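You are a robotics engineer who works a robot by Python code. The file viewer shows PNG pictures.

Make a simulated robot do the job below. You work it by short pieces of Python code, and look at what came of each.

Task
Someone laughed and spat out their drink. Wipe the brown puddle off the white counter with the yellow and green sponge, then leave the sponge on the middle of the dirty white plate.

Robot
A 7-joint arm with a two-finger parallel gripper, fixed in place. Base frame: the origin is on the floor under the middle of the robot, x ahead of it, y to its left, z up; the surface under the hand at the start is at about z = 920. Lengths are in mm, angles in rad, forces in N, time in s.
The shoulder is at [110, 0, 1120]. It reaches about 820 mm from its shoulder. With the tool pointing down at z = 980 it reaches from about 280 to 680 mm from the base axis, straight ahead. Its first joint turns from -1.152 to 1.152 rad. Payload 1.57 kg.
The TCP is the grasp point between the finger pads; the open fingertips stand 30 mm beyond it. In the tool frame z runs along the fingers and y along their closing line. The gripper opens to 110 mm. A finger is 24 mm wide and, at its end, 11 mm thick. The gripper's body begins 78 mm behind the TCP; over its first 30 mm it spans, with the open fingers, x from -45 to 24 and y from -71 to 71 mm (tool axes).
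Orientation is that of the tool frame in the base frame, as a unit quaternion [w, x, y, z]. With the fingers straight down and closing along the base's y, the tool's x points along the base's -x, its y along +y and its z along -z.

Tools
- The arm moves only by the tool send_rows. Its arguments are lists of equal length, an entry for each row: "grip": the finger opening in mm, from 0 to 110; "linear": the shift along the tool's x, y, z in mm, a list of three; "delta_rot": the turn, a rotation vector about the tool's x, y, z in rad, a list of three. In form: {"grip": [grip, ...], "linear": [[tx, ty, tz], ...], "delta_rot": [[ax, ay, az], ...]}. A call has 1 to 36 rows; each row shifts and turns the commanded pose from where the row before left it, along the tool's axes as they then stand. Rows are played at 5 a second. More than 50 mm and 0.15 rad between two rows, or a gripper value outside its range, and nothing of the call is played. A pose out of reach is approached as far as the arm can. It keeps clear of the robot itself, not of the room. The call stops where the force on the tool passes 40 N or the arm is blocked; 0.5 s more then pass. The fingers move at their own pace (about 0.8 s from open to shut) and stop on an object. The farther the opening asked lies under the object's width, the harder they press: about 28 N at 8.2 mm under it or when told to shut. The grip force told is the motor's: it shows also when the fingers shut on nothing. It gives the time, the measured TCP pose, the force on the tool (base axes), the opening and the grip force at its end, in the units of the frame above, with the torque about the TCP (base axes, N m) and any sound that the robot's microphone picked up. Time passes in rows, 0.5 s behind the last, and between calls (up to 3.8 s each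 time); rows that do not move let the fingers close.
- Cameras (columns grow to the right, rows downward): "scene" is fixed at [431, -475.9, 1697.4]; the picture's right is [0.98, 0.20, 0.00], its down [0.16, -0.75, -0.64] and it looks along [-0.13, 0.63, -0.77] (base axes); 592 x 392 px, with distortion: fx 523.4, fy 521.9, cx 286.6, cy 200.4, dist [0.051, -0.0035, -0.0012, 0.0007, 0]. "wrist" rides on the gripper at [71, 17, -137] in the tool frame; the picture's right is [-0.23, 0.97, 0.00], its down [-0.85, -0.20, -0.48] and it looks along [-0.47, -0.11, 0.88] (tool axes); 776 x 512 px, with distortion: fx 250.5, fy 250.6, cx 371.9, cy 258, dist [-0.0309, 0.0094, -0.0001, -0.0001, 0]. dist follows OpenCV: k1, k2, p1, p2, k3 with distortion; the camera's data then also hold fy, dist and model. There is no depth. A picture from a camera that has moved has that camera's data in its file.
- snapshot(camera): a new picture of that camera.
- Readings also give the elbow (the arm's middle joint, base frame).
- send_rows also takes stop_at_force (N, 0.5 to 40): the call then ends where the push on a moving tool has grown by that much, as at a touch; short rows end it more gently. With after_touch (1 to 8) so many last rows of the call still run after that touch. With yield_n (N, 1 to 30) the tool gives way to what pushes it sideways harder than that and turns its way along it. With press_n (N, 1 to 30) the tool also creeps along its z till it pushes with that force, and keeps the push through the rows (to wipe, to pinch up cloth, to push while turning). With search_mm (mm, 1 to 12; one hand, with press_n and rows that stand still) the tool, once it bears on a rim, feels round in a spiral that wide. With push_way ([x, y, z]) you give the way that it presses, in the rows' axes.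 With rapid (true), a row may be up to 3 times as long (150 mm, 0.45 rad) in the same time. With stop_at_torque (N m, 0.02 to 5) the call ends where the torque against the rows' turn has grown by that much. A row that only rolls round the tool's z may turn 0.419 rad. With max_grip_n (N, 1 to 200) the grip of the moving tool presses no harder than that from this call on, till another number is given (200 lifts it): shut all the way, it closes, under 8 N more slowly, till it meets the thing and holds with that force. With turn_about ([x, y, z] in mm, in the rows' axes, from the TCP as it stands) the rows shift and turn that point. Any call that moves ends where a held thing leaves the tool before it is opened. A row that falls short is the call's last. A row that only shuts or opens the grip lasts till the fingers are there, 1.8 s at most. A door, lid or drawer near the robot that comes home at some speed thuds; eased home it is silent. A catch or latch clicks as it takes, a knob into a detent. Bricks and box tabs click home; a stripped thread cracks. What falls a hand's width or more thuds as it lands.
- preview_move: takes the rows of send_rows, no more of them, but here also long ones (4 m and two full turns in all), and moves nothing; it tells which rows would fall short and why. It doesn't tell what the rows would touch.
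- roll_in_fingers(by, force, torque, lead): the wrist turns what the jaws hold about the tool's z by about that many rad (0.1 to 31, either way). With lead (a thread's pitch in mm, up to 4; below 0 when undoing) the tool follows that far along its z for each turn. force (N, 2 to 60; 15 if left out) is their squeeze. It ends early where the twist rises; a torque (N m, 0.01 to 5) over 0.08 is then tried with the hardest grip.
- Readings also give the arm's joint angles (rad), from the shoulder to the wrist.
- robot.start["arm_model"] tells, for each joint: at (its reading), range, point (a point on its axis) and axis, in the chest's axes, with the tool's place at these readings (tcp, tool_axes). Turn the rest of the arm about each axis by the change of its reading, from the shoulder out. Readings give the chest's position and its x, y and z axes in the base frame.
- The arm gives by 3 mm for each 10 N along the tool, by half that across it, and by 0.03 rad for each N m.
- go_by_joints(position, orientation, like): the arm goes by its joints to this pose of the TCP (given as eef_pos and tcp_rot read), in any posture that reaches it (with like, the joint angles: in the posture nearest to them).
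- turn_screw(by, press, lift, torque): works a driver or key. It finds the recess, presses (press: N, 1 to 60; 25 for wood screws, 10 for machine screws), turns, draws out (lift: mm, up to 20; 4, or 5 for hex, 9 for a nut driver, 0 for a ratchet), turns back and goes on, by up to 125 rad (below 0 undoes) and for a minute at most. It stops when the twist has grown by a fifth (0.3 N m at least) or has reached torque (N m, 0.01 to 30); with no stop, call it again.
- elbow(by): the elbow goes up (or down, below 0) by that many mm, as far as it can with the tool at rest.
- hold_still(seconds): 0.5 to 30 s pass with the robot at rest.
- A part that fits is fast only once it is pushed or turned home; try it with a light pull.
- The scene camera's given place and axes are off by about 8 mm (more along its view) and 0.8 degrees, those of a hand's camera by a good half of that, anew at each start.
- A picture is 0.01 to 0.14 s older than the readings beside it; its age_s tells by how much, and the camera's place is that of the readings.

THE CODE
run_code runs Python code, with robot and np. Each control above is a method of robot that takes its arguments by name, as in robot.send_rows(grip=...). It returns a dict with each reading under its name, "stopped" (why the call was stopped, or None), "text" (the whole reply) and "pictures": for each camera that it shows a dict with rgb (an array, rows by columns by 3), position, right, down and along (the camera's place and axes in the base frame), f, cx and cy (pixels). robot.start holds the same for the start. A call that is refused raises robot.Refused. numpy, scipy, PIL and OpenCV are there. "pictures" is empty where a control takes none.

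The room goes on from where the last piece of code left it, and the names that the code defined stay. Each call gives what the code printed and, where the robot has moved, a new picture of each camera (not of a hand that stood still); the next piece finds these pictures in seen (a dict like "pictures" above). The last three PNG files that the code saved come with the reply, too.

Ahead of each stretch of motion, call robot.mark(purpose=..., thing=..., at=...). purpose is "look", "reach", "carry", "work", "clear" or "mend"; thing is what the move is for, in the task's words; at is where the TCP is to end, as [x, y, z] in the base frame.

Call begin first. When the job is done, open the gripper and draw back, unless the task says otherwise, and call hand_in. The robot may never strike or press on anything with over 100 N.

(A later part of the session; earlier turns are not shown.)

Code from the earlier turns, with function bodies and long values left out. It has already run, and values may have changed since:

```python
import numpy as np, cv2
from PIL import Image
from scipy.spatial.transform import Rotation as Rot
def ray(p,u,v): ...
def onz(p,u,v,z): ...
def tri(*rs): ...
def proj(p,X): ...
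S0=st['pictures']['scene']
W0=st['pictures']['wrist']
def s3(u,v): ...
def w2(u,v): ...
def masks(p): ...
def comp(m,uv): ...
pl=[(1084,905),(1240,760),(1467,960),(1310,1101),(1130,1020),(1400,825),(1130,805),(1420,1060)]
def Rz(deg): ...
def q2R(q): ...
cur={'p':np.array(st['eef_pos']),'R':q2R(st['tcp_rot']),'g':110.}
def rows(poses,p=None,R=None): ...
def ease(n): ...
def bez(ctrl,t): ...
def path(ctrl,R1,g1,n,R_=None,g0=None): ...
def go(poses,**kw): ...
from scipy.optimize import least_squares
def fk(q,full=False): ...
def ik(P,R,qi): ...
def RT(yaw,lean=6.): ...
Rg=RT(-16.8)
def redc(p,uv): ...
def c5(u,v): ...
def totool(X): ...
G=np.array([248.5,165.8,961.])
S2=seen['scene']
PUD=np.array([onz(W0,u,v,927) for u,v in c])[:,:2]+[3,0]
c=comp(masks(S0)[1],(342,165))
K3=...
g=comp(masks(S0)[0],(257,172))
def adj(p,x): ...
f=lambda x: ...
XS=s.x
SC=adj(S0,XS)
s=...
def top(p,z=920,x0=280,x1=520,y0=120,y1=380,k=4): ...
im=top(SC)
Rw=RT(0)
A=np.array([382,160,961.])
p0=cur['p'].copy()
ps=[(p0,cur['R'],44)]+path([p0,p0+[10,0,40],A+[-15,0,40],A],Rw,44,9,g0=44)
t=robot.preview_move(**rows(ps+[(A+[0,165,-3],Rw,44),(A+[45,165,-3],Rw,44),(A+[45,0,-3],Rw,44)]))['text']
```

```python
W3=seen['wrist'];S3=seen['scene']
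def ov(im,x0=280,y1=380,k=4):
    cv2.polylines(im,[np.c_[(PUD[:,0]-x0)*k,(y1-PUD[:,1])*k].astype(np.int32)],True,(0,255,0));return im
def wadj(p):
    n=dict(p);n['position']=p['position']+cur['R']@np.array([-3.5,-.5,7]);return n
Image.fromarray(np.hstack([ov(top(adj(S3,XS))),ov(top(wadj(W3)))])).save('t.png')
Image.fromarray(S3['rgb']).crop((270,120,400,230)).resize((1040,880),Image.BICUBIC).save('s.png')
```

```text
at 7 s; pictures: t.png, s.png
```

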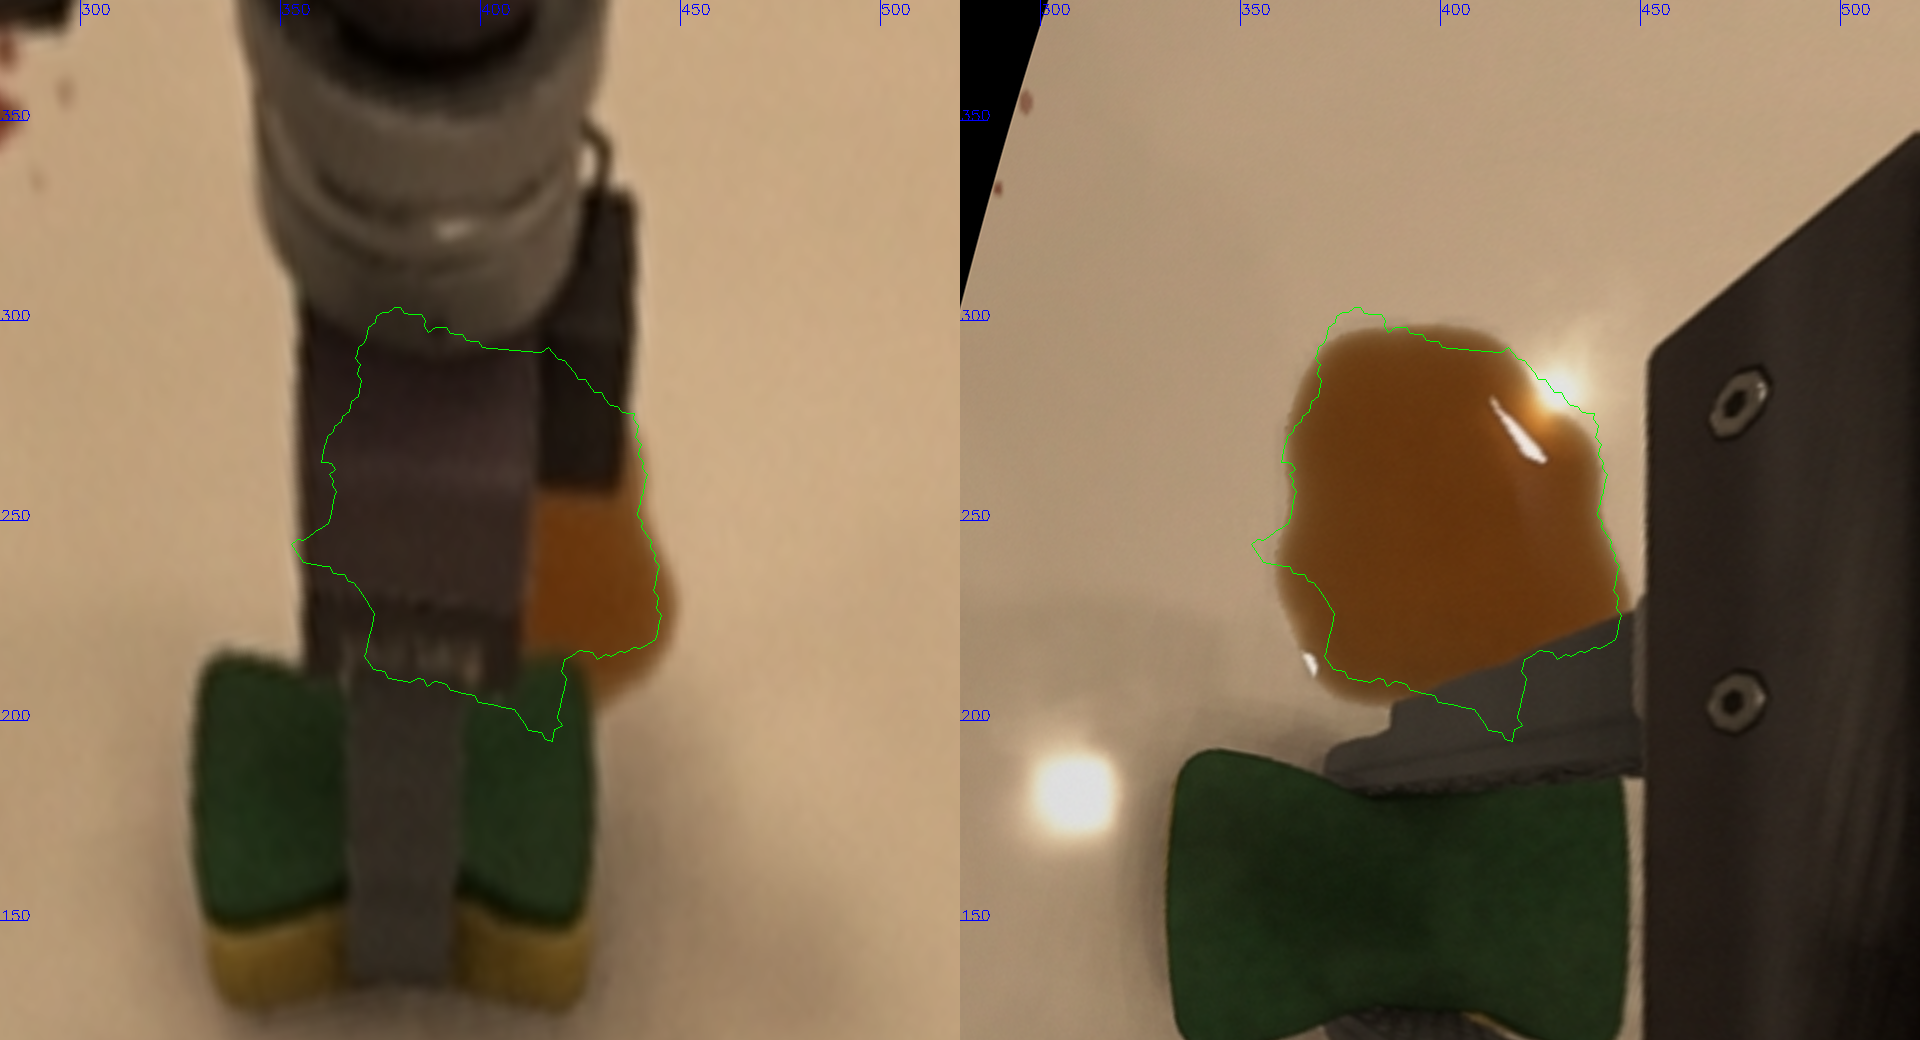

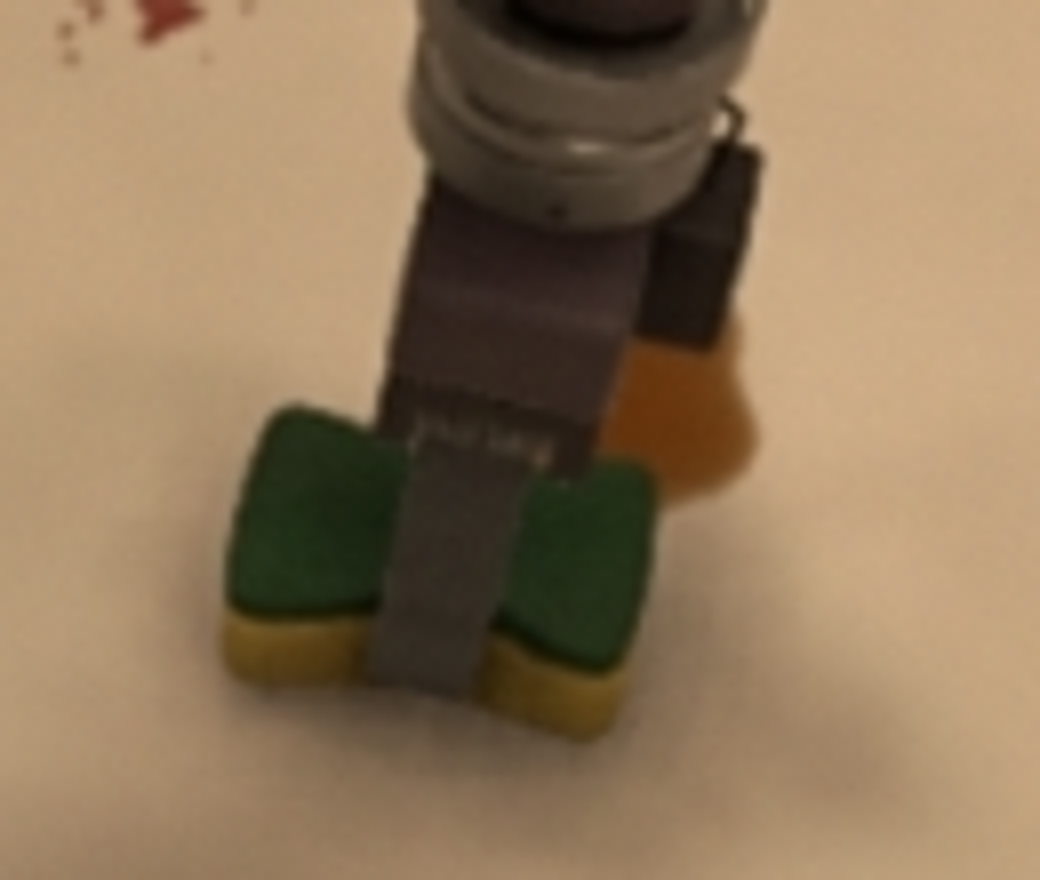

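```python
p0=cur['p'].copy();z=p0[2]
B=np.array([392,322,z])
n=20
tt=np.r_[0.4,0.8,np.ones(n-4),0.8,0.4];tt=np.cumsum(tt)/tt.sum()
ps=[(bez([p0,[392,185,z],[392,250,z],B],t),Rw,44) for t in tt]
robot.mark(purpose='work',thing='wipe the brown puddle with the sponge',at=B.tolist())
r=go(ps,press_n=4)
```

```text
time: 11.4
eef_pos: [391.5, 322.0, 959.7]
tcp_rot: [-0.049, -0.002, 0.999, -0.003]
force: [-0.8, -1.8, 3.0]
ft_torque: [-0.09, 0.01, -0.01]
width: 46.1
grasp_force: 6.5
joint angles: [-0.831, 0.745, 0.141, 1.604, -0.024, 0.86, 0.953]
elbow: [273.5, 187.1, 1346.9]
joints allow a turn about the tool's z of: [2.269, -4.887]
chest position: [110.6, 0.4, 1120.4]
chest axes: [[1.0, 0.0, 0.0], [0.0, 1.0, 0.0001], [0.0, -0.0001, 1.0]]
at 11 s; pictures: scene, wrist
```

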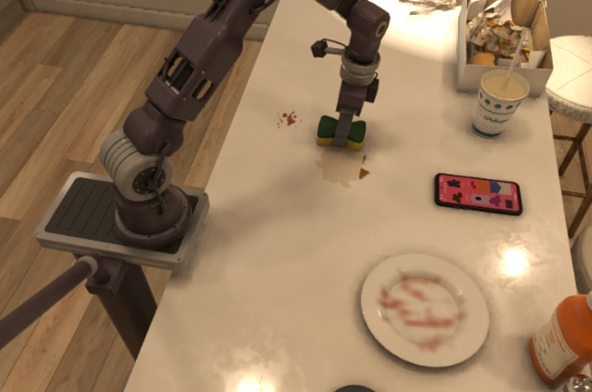

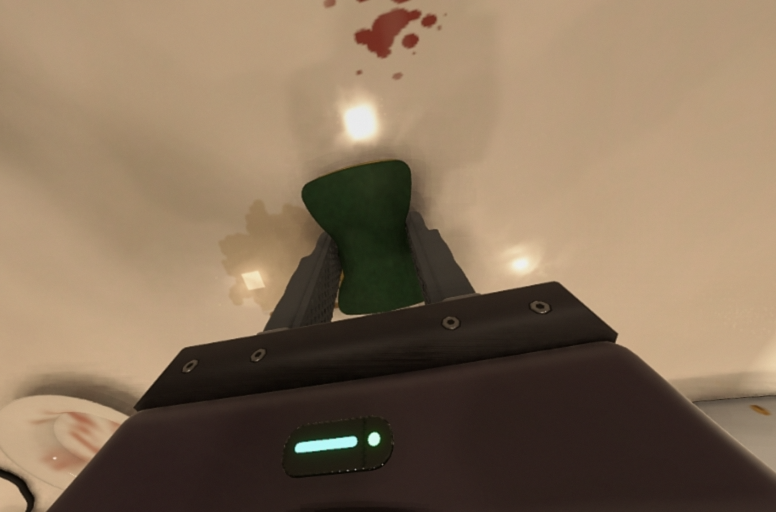

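```python
W4=seen['wrist'];S4=seen['scene']
Image.fromarray(np.hstack([ov(top(adj(S4,XS))),ov(top(wadj(W4)))])).save('t.png')
Image.fromarray(S4['rgb']).crop((280,100,410,210)).resize((1040,880),Image.BICUBIC).save('s.png')
```

```text
at 11 s; pictures: t.png, s.png
```

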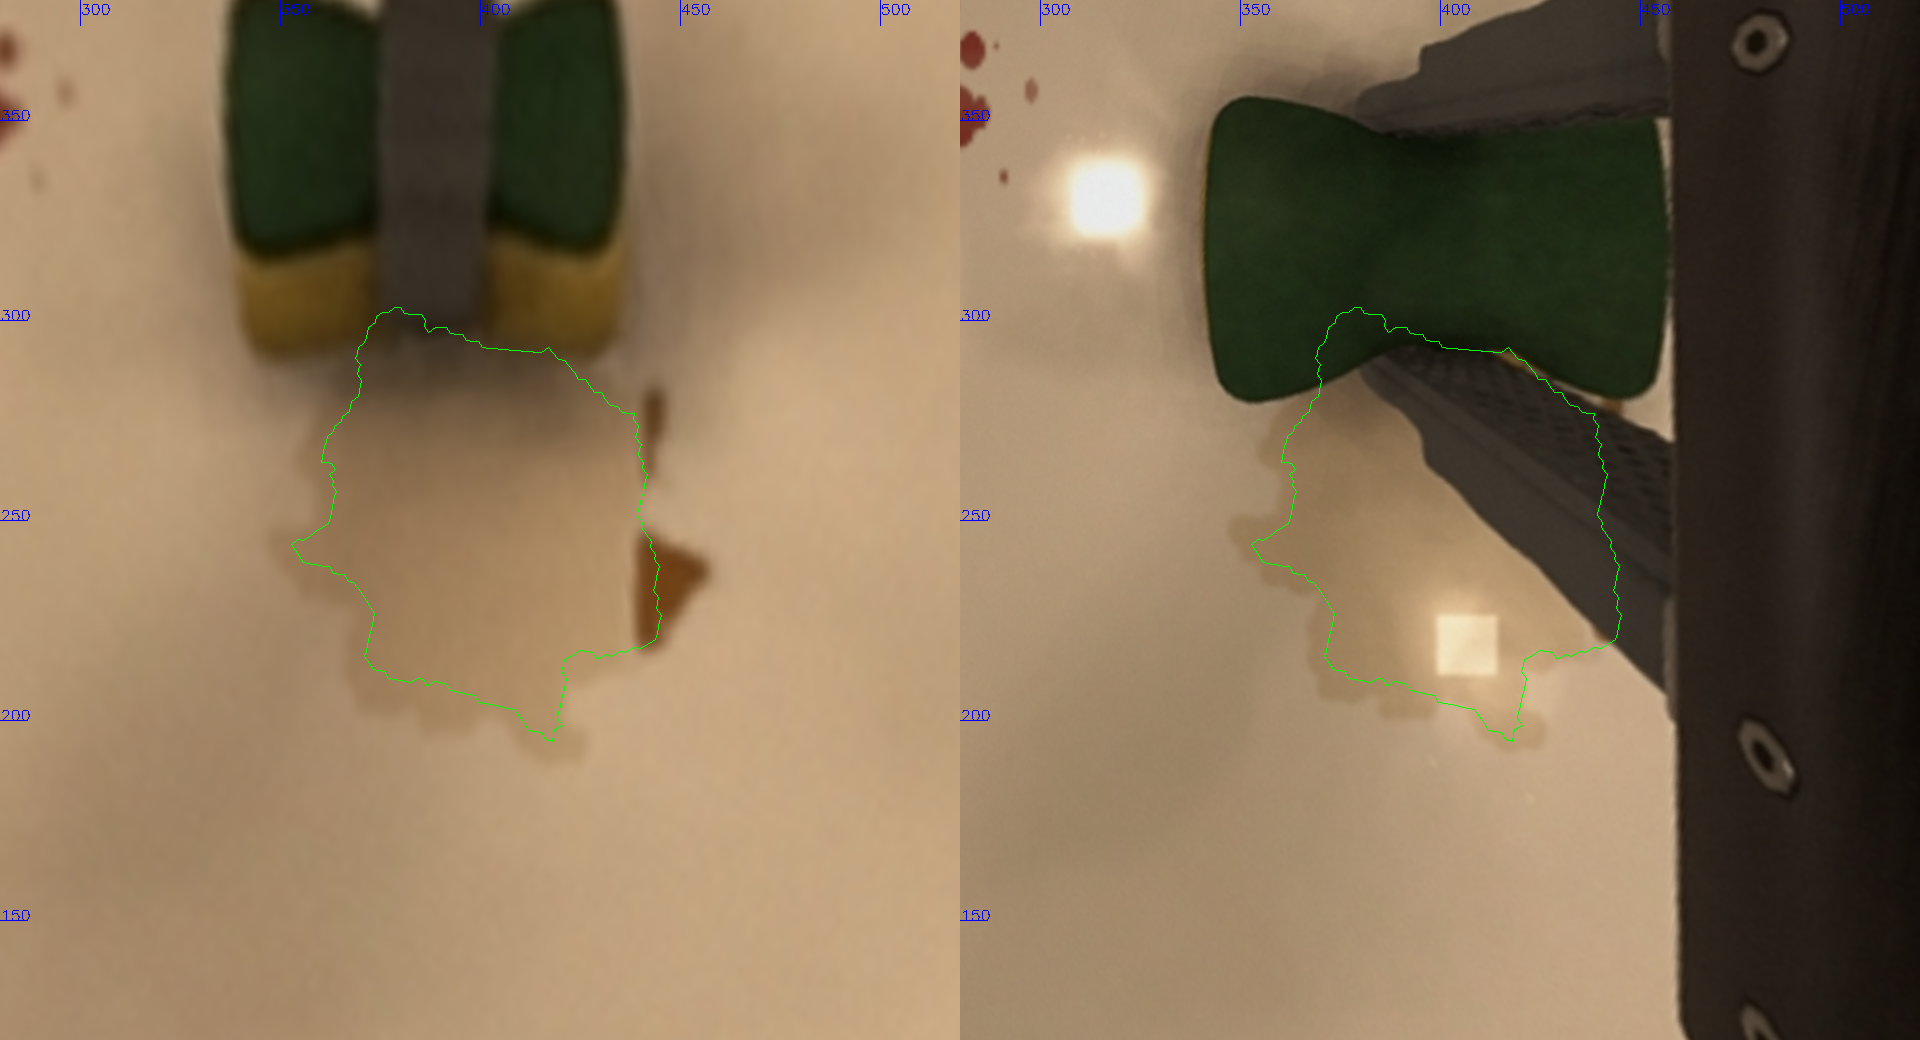

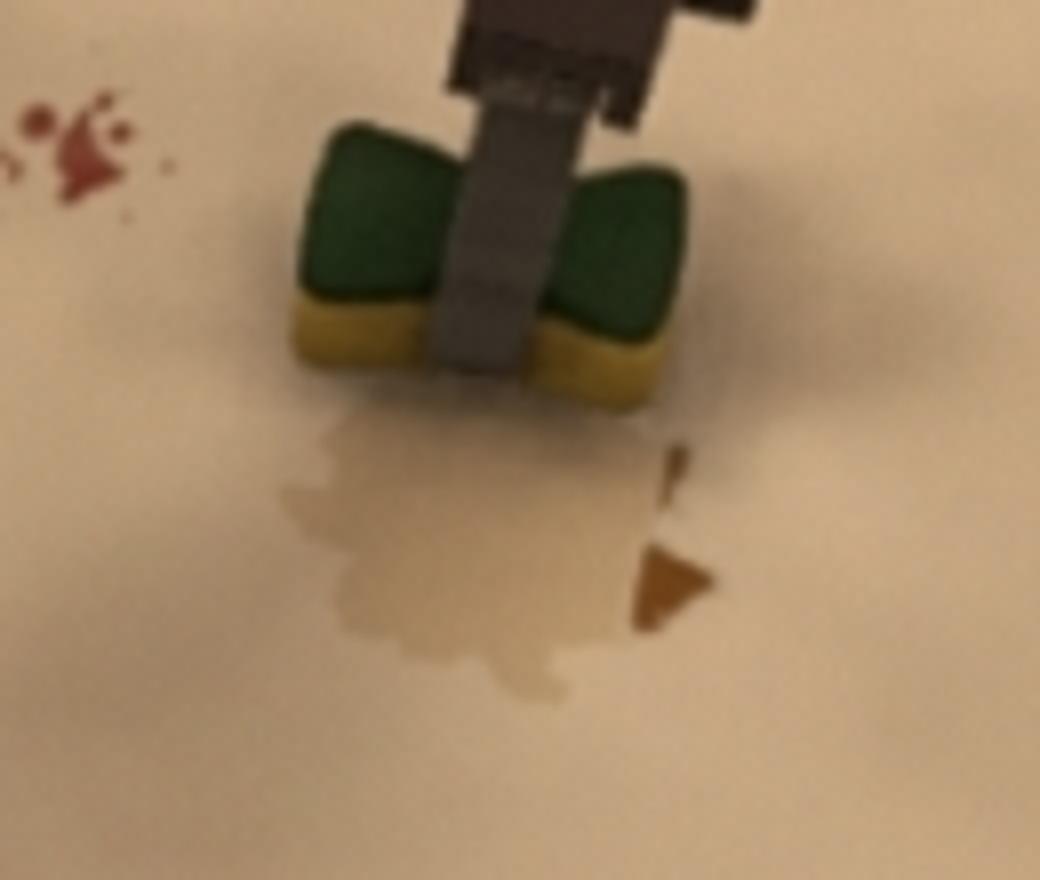

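```python
from scipy.interpolate import splprep,splev
def curve(pts,step=10.):
    pts=np.array(pts,float)
    # round the corners of a polyline (Chaikin), then sample evenly with eased ends
    for _ in range(4):
        q=[pts[0]]
        for a,b in zip(pts[:-1],pts[1:]): q+=[.75*a+.25*b,.25*a+.75*b]
        pts=np.array(q+[pts[-1]])
    s=np.r_[0,np.cumsum(np.linalg.norm(np.diff(pts,axis=0),axis=1))]
    n=int(np.ceil(s[-1]/step))+2
    w=np.r_[0.4,0.8,np.ones(n-4),0.8,0.4];w=np.cumsum(w)/w.sum()*s[-1]
    return np.stack([np.interp(w,s,pts[:,i]) for i in range(pts.shape[1])],1)
p0=cur['p'].copy();z=p0[2]
P=curve([p0[:2],[410,328],[429,322],[429,290],[429,200],[427,168]],9.5)
robot.mark(purpose='work',thing='wipe the brown puddle with the sponge',at=[427,168,z])
r=go([([x,y,z],Rw,44) for x,y in P],press_n=4.5)
```

```text
time: 16.2
eef_pos: [426.5, 170.9, 957.4]
tcp_rot: [-0.055, -0.001, 0.998, 0.003]
force: [0.9, 2.1, 5.2]
ft_torque: [0.07, -0.01, -0.01]
width: 46.1
grasp_force: 6.9
joint angles: [-0.494, 0.613, 0.122, 1.915, -0.005, 0.703, 0.597]
elbow: [297.8, 107.0, 1376.3]
joints allow a turn about the tool's z of: [3.142, -4.712]
chest position: [110.6, 0.5, 1120.4]
chest axes: [[1.0, 0.0, 0.0], [0.0, 1.0, 0.0], [0.0, 0.0, 1.0]]
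at 16 s; pictures: scene, wrist
```

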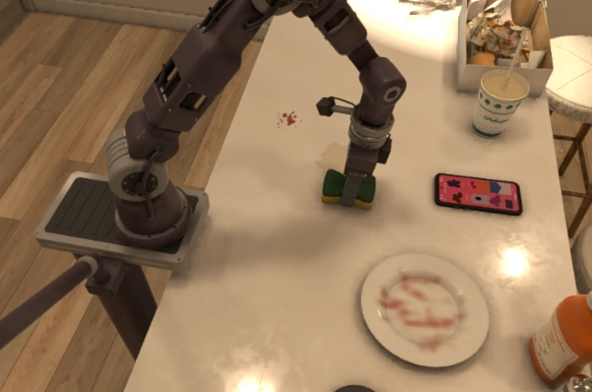

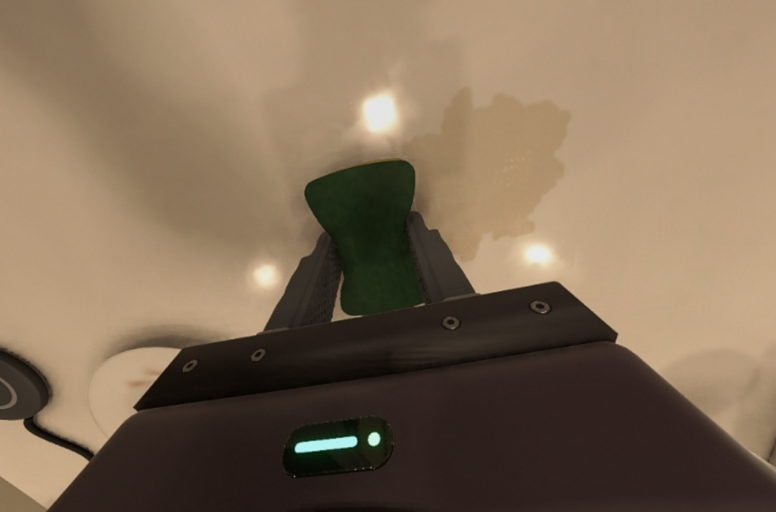

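```python
W5=seen['wrist'];S5=seen['scene']
a=top(wadj(W5));b=top(adj(S5,XS))
Image.fromarray(np.hstack([b,a])).save('t.png')
e=a.astype(float);ratio=e[...,2]/(e[...,0]+1);ratio=cv2.GaussianBlur(ratio,(0,0),2)
Image.fromarray(np.clip((ratio-.5)/.25*255,0,255).astype(np.uint8)).save('r.png')
np.set_printoptions(precision=3)
for y in (225,250,275): print(y,np.array([ratio[int((380-y)*4),int((x-280)*4)] for x in range(330,480,10)]))
for y in (225,250,275): print(y,np.array([e[int((380-y)*4),int((x-280)*4),0] for x in range(330,480,10)]))
for nm,S in (('S0',S0),('S4',S4),('S5',S5)):
    e=cv2.GaussianBlur(top(adj(S,XS)).astype(float),(0,0),5);ratio=e[...,2]/(e[...,0]+1)
    print(nm,np.array([ratio[int((380-255)*4),int((x-280)*4)] for x in range(330,480,10)]))
np.set_printoptions(precision=1)
```

```text
225 [0.681 0.676 0.667 0.665 0.625 0.606 0.6   0.609 0.603 0.614 0.61  0.586
 0.627 0.707 0.713]
250 [0.677 0.678 0.68  0.643 0.61  0.612 0.613 0.618 0.618 0.618 0.615 0.624
 0.683 0.684 0.681]
275 [0.675 0.674 0.678 0.671 0.61  0.613 0.612 0.608 0.617 0.614 0.622 0.613
 0.689 0.732 0.708]
225 [174. 175. 172. 166. 159. 156. 150. 162. 162. 158. 163. 157. 154.  61.
  58.]
250 [185. 185. 181. 174. 170. 172. 174. 174. 175. 174. 178. 185. 198. 198.
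 197.]
275 [185. 183. 182. 183. 172. 173. 174. 175. 176. 177. 179. 189. 207. 223.
 218.]
S0 [0.649 0.653 0.647 0.593 0.059 0.091 0.107 0.162 0.153 0.101 0.066 0.324
 0.659 0.654 0.655]
S4 [0.641 0.633 0.633 0.578 0.553 0.554 0.559 0.559 0.562 0.563 0.57  0.614
 0.652 0.646 0.652]
S5 [0.653 0.652 0.652 0.606 0.59  0.59  0.587 0.591 0.535 0.599 0.585 0.589
 0.577 0.584 0.684]
at 16 s; pictures: t.png, r.png
```

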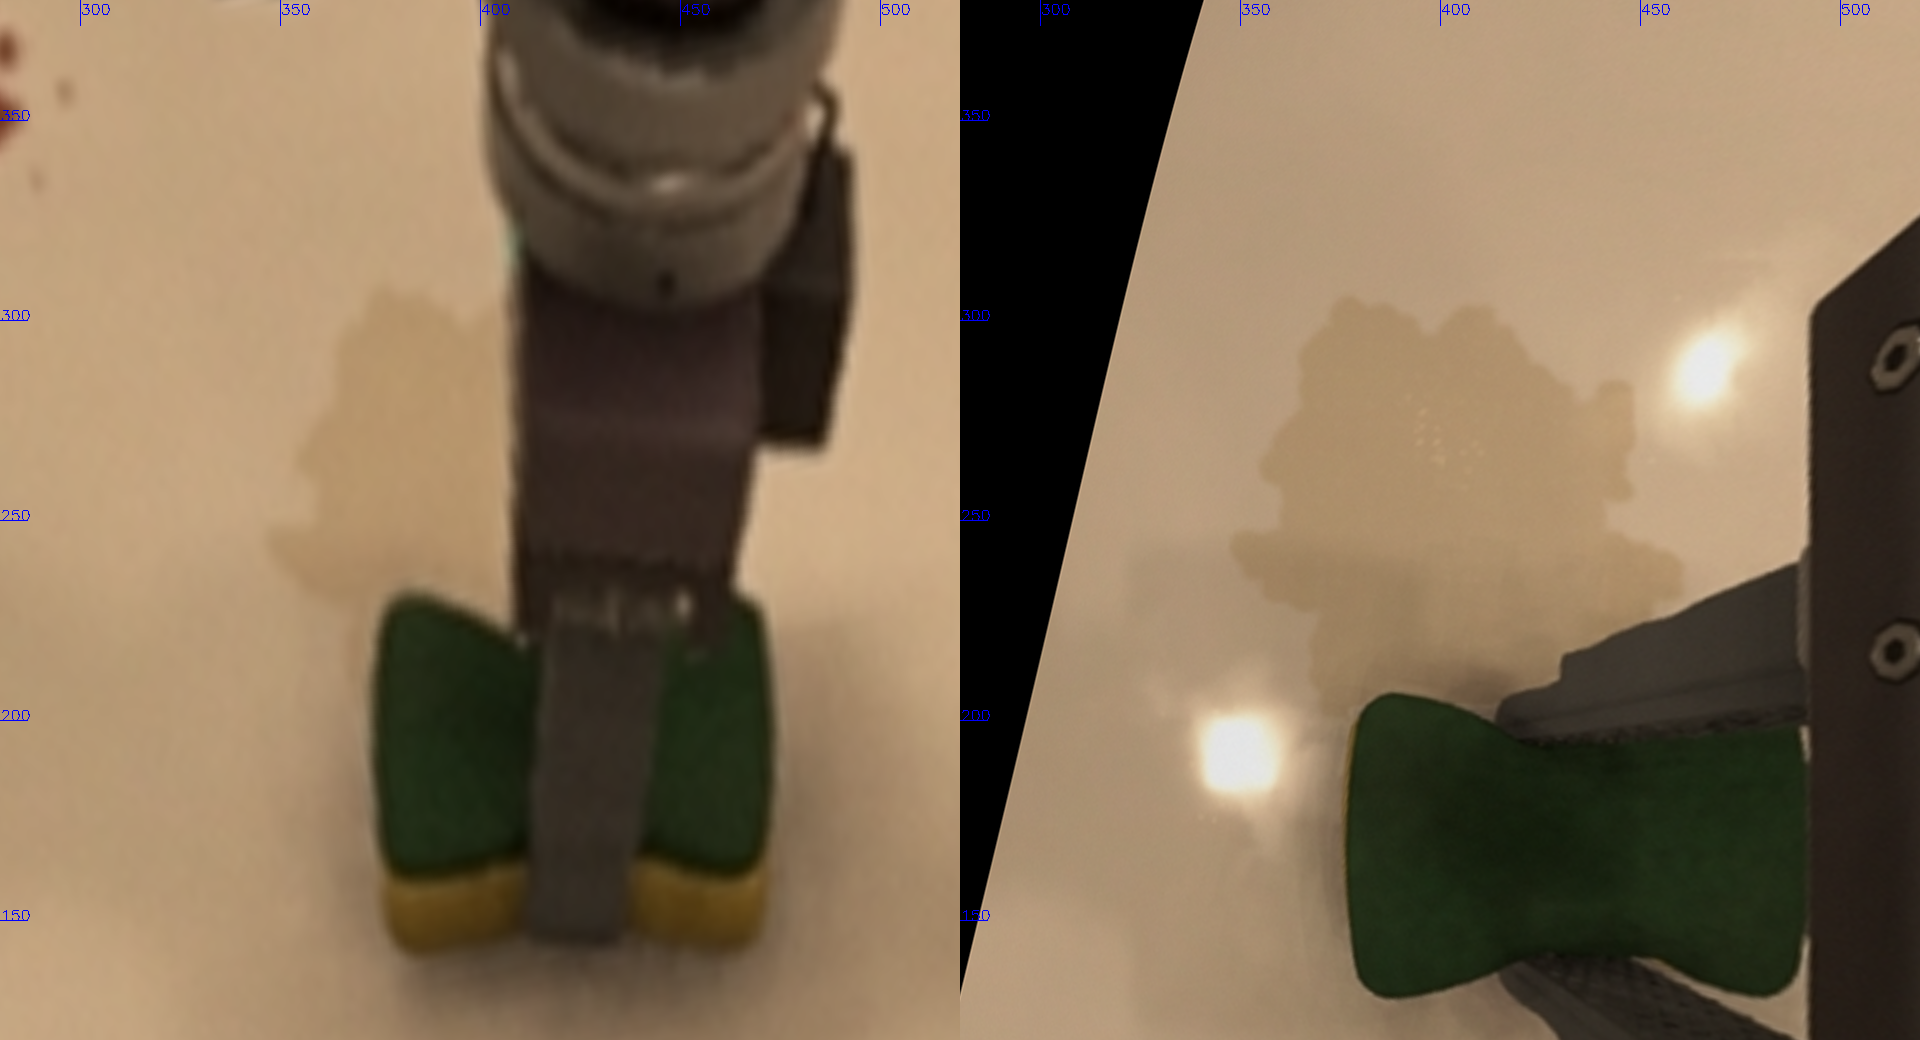

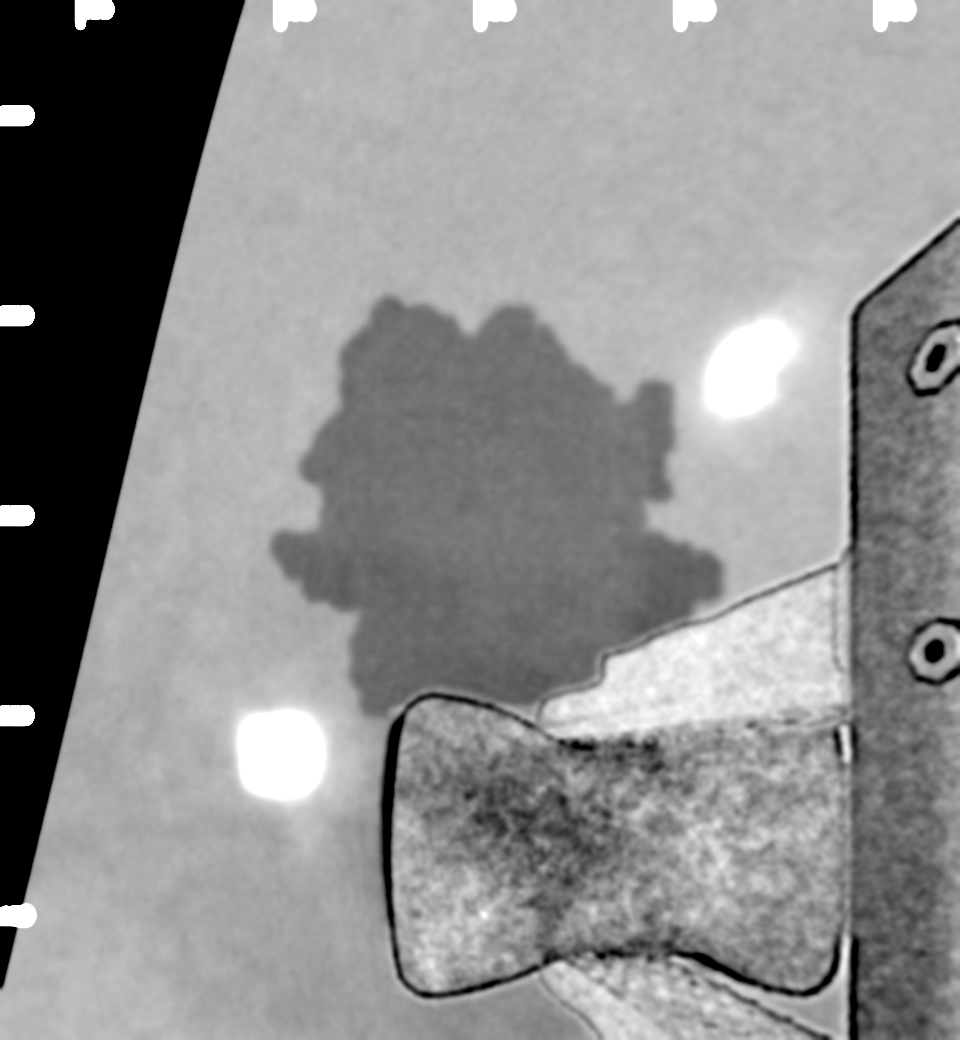

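```python
def prof(p,y=255):
    e=cv2.GaussianBlur(top(p).astype(float),(0,0),4);ratio=e[...,2]/(e[...,0]+1)
    return ' '.join('%.3f'%ratio[int((380-y)*4),int((x-280)*4)] for x in range(330,470,10))
print(prof(wadj(W5),270));print(prof(wadj(W5),236))
r=robot.snapshot(camera='wrist');print(r['text']);W6=r['pictures']['wrist']
print(prof(wadj(W6),270));print(prof(wadj(W6),236))
Image.fromarray(np.hstack([top(wadj(W5)),top(wadj(W6))])).save('t.png')
```

```text
0.680 0.679 0.680 0.620 0.607 0.612 0.611 0.613 0.613 0.612 0.615 0.619 0.674 0.703
0.672 0.675 0.658 0.600 0.606 0.601 0.606 0.612 0.612 0.608 0.610 0.604 0.596 0.626
taken
0.678 0.679 0.683 0.620 0.609 0.615 0.612 0.613 0.617 0.612 0.620 0.621 0.674 0.703
0.673 0.675 0.656 0.602 0.605 0.605 0.607 0.615 0.615 0.615 0.614 0.608 0.598 0.629
at 16 s; pictures: t.png
```

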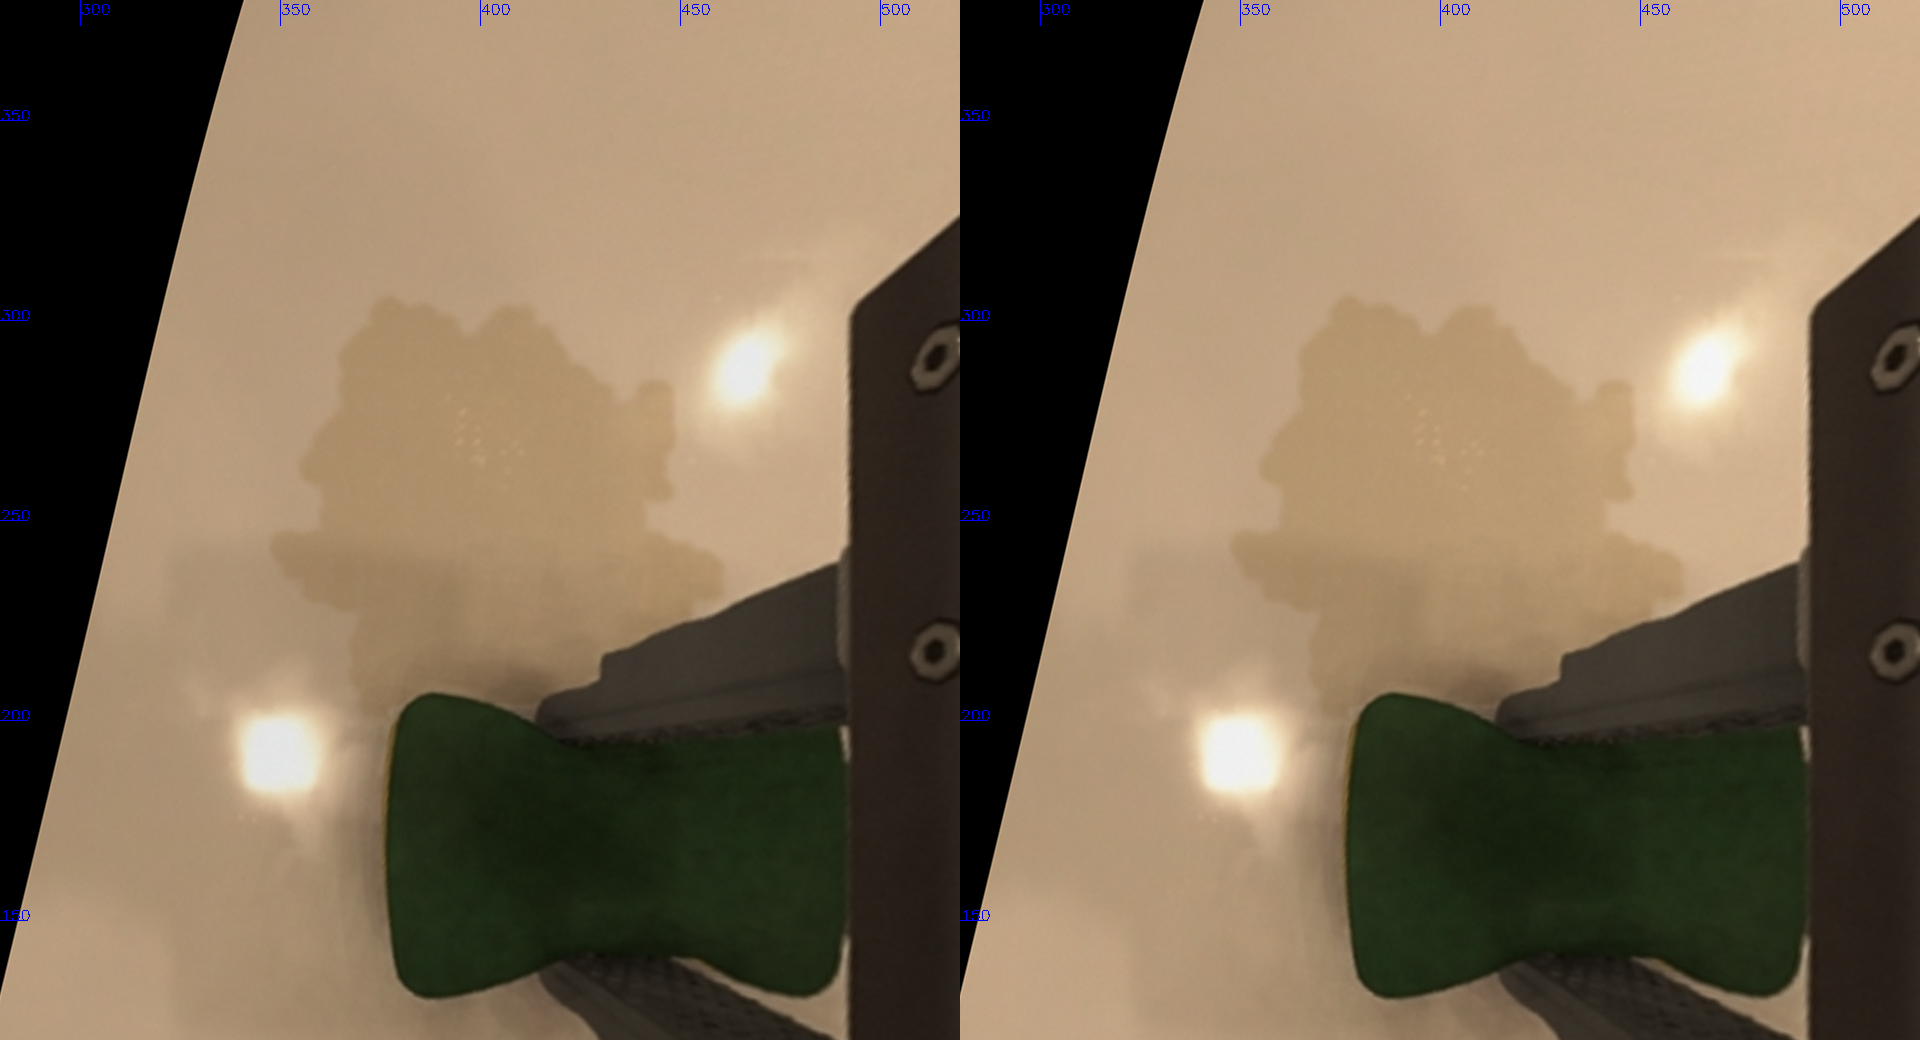

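```python
r=robot.hold_still(seconds=6);print(r['text'])
W7=robot.snapshot(camera='wrist')['pictures']['wrist'];S7=robot.snapshot(camera='scene')['pictures']['scene']
print(prof(wadj(W6),270));print(prof(wadj(W7),270));print(prof(wadj(W6),236));print(prof(wadj(W7),236))
print(prof(adj(S4,XS)));print(prof(adj(S5,XS)));print(prof(adj(S7,XS)))
Image.fromarray(np.hstack([top(wadj(W6)),top(wadj(W7))])).save('t.png')
```

```text
time: 22.2
eef_pos: [426.5, 170.9, 957.4]
tcp_rot: [-0.054, -0.003, 0.999, 0.003]
force: [-0.2, 2.2, 5.3]
mean force: [0.35, 2.37, 4.31]
ft_torque: [0.11, -0.01, 0.04]
width: 46.1
grasp_force: 7.2
joint angles: [-0.494, 0.613, 0.122, 1.915, -0.007, 0.705, 0.599]
elbow: [297.8, 107.0, 1376.3]
chest position: [110.6, 0.5, 1120.4]
chest axes: [[1.0, 0.0, 0.0], [0.0, 1.0, 0.0], [0.0, 0.0, 1.0]]
0.678 0.679 0.683 0.620 0.609 0.615 0.612 0.613 0.617 0.612 0.620 0.621 0.674 0.703
0.677 0.680 0.681 0.642 0.633 0.638 0.638 0.637 0.638 0.640 0.641 0.642 0.681 0.705
0.673 0.675 0.656 0.602 0.605 0.605 0.607 0.615 0.615 0.615 0.614 0.608 0.598 0.629
0.674 0.676 0.661 0.621 0.629 0.622 0.629 0.636 0.637 0.638 0.636 0.629 0.618 0.644
0.641 0.633 0.634 0.578 0.554 0.553 0.559 0.559 0.562 0.563 0.570 0.614 0.652 0.646
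0.653 0.653 0.653 0.605 0.590 0.590 0.587 0.591 0.529 0.601 0.585 0.590 0.578 0.586
0.650 0.652 0.647 0.620 0.606 0.615 0.607 0.612 0.520 0.579 0.586 0.603 0.578 0.578
at 22 s; pictures: scene, wrist, t.png
```

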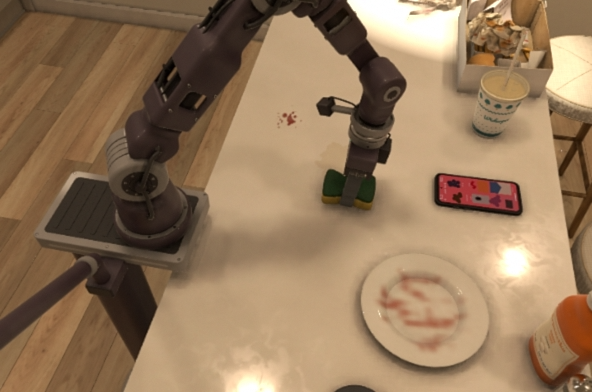

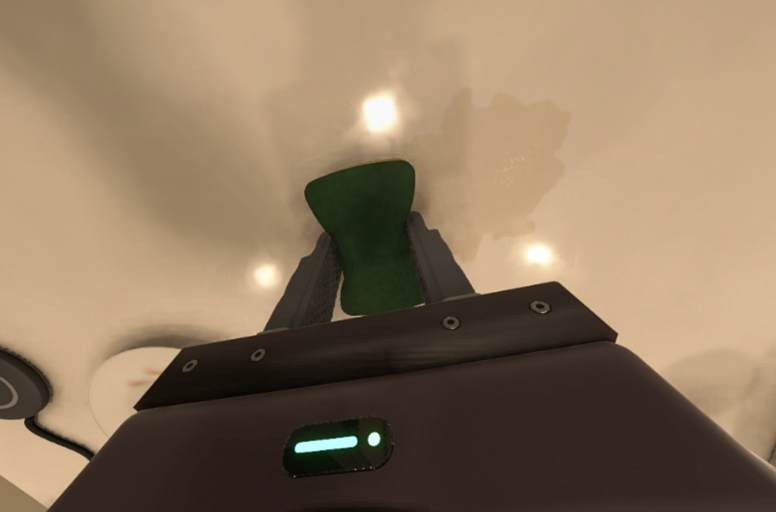

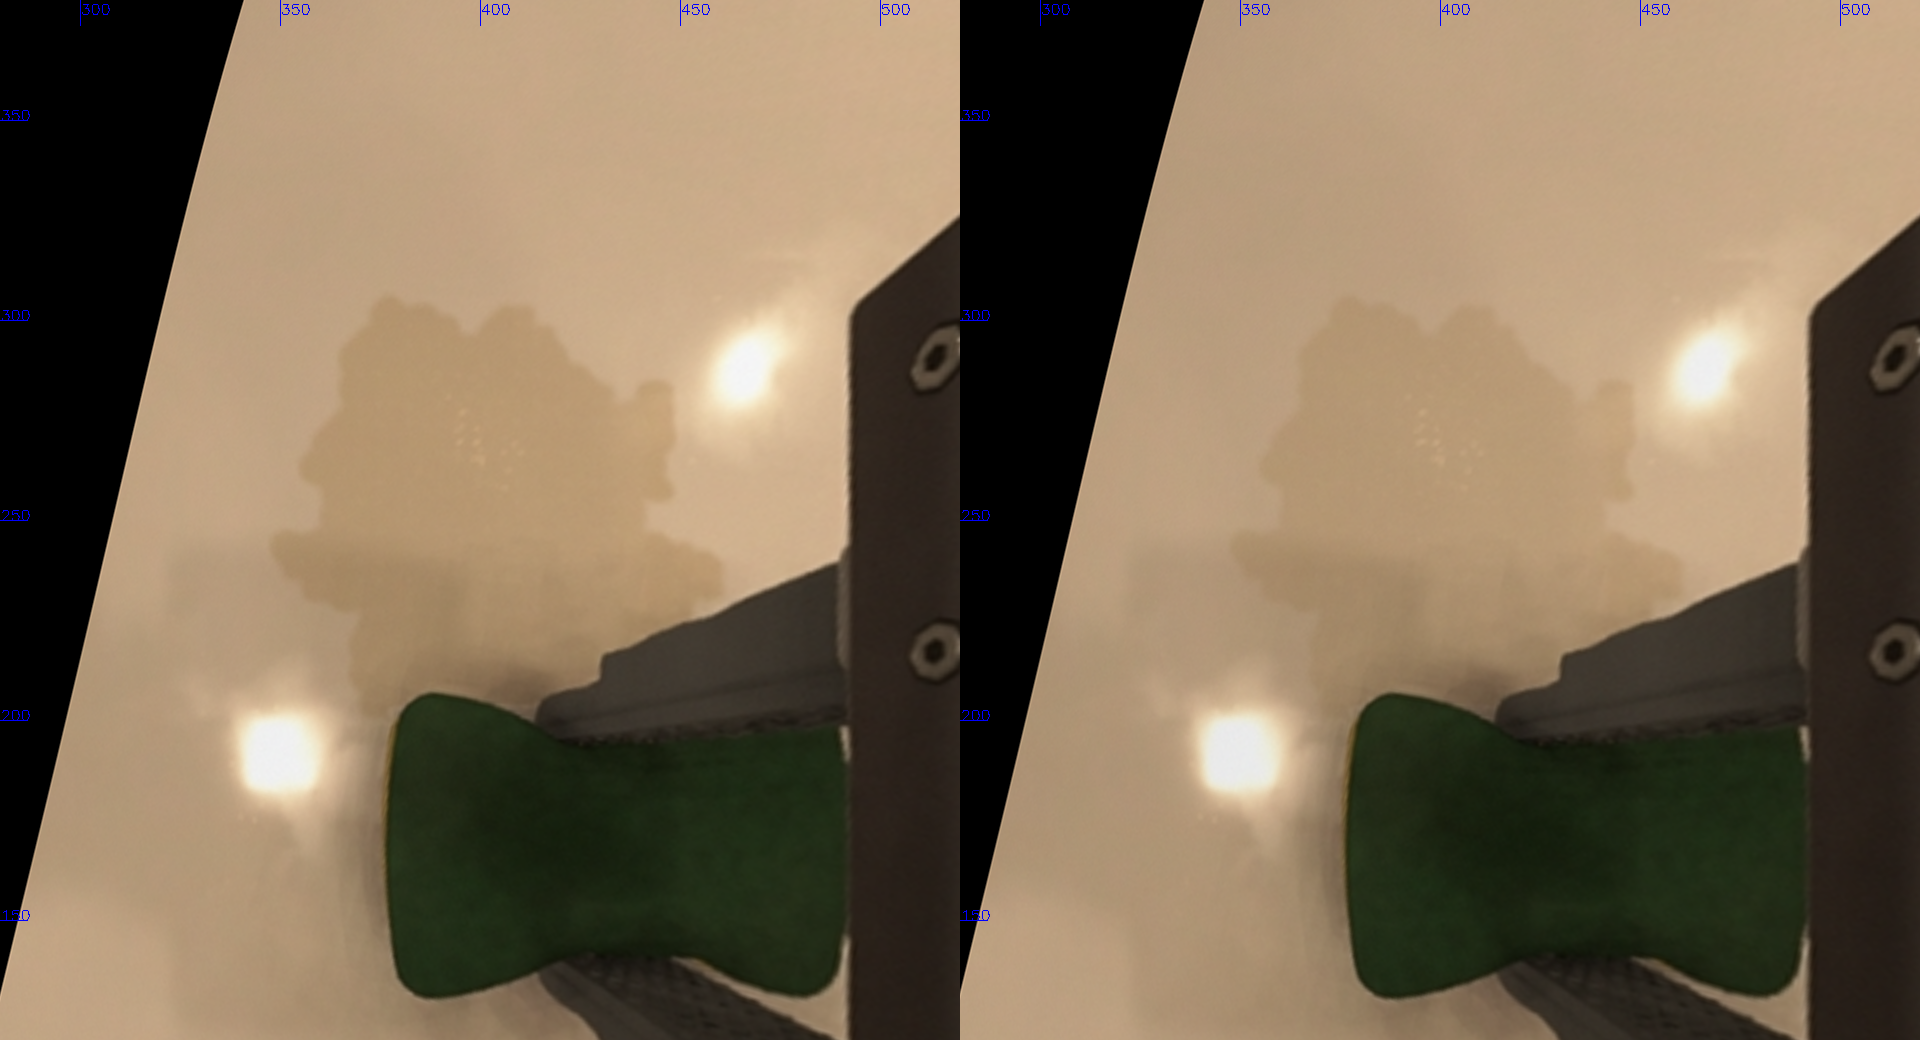

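```python
Image.fromarray(W7['rgb']).crop((60,320,220,470)).resize((960,900),Image.BICUBIC).save('w.png')
Image.fromarray(S0['rgb']).crop((350,240,500,380)).resize((1050,980),Image.BICUBIC).save('s.png')
def circ(c,z,r,n=200):
    a=np.linspace(0,2*np.pi,n);return np.c_[c[0]+r*np.cos(a),c[1]+r*np.sin(a),np.full(n,z)]
ims=[]
for Wp,box in((W7,(60,320,220,470)),(W4,(0,362,160,512))):
    im=np.array(Image.fromarray(Wp['rgb']).crop(box).resize((960,900),Image.BICUBIC))
    for c,z,rr,col in(((573.5,-44.6),935,99,(0,255,0)),((571.6,-50.3),945,97.7,(0,0,255))):
        uv=(proj(wadj(Wp),circ(c,z,rr))-box[:2]+.5)*6
        cv2.polylines(im,[uv.astype(np.int32)],True,col)
    ims.append(im)
Image.fromarray(np.hstack(ims)).save('w.png')
```

```text
at 22 s; pictures: s.png, w.png
```

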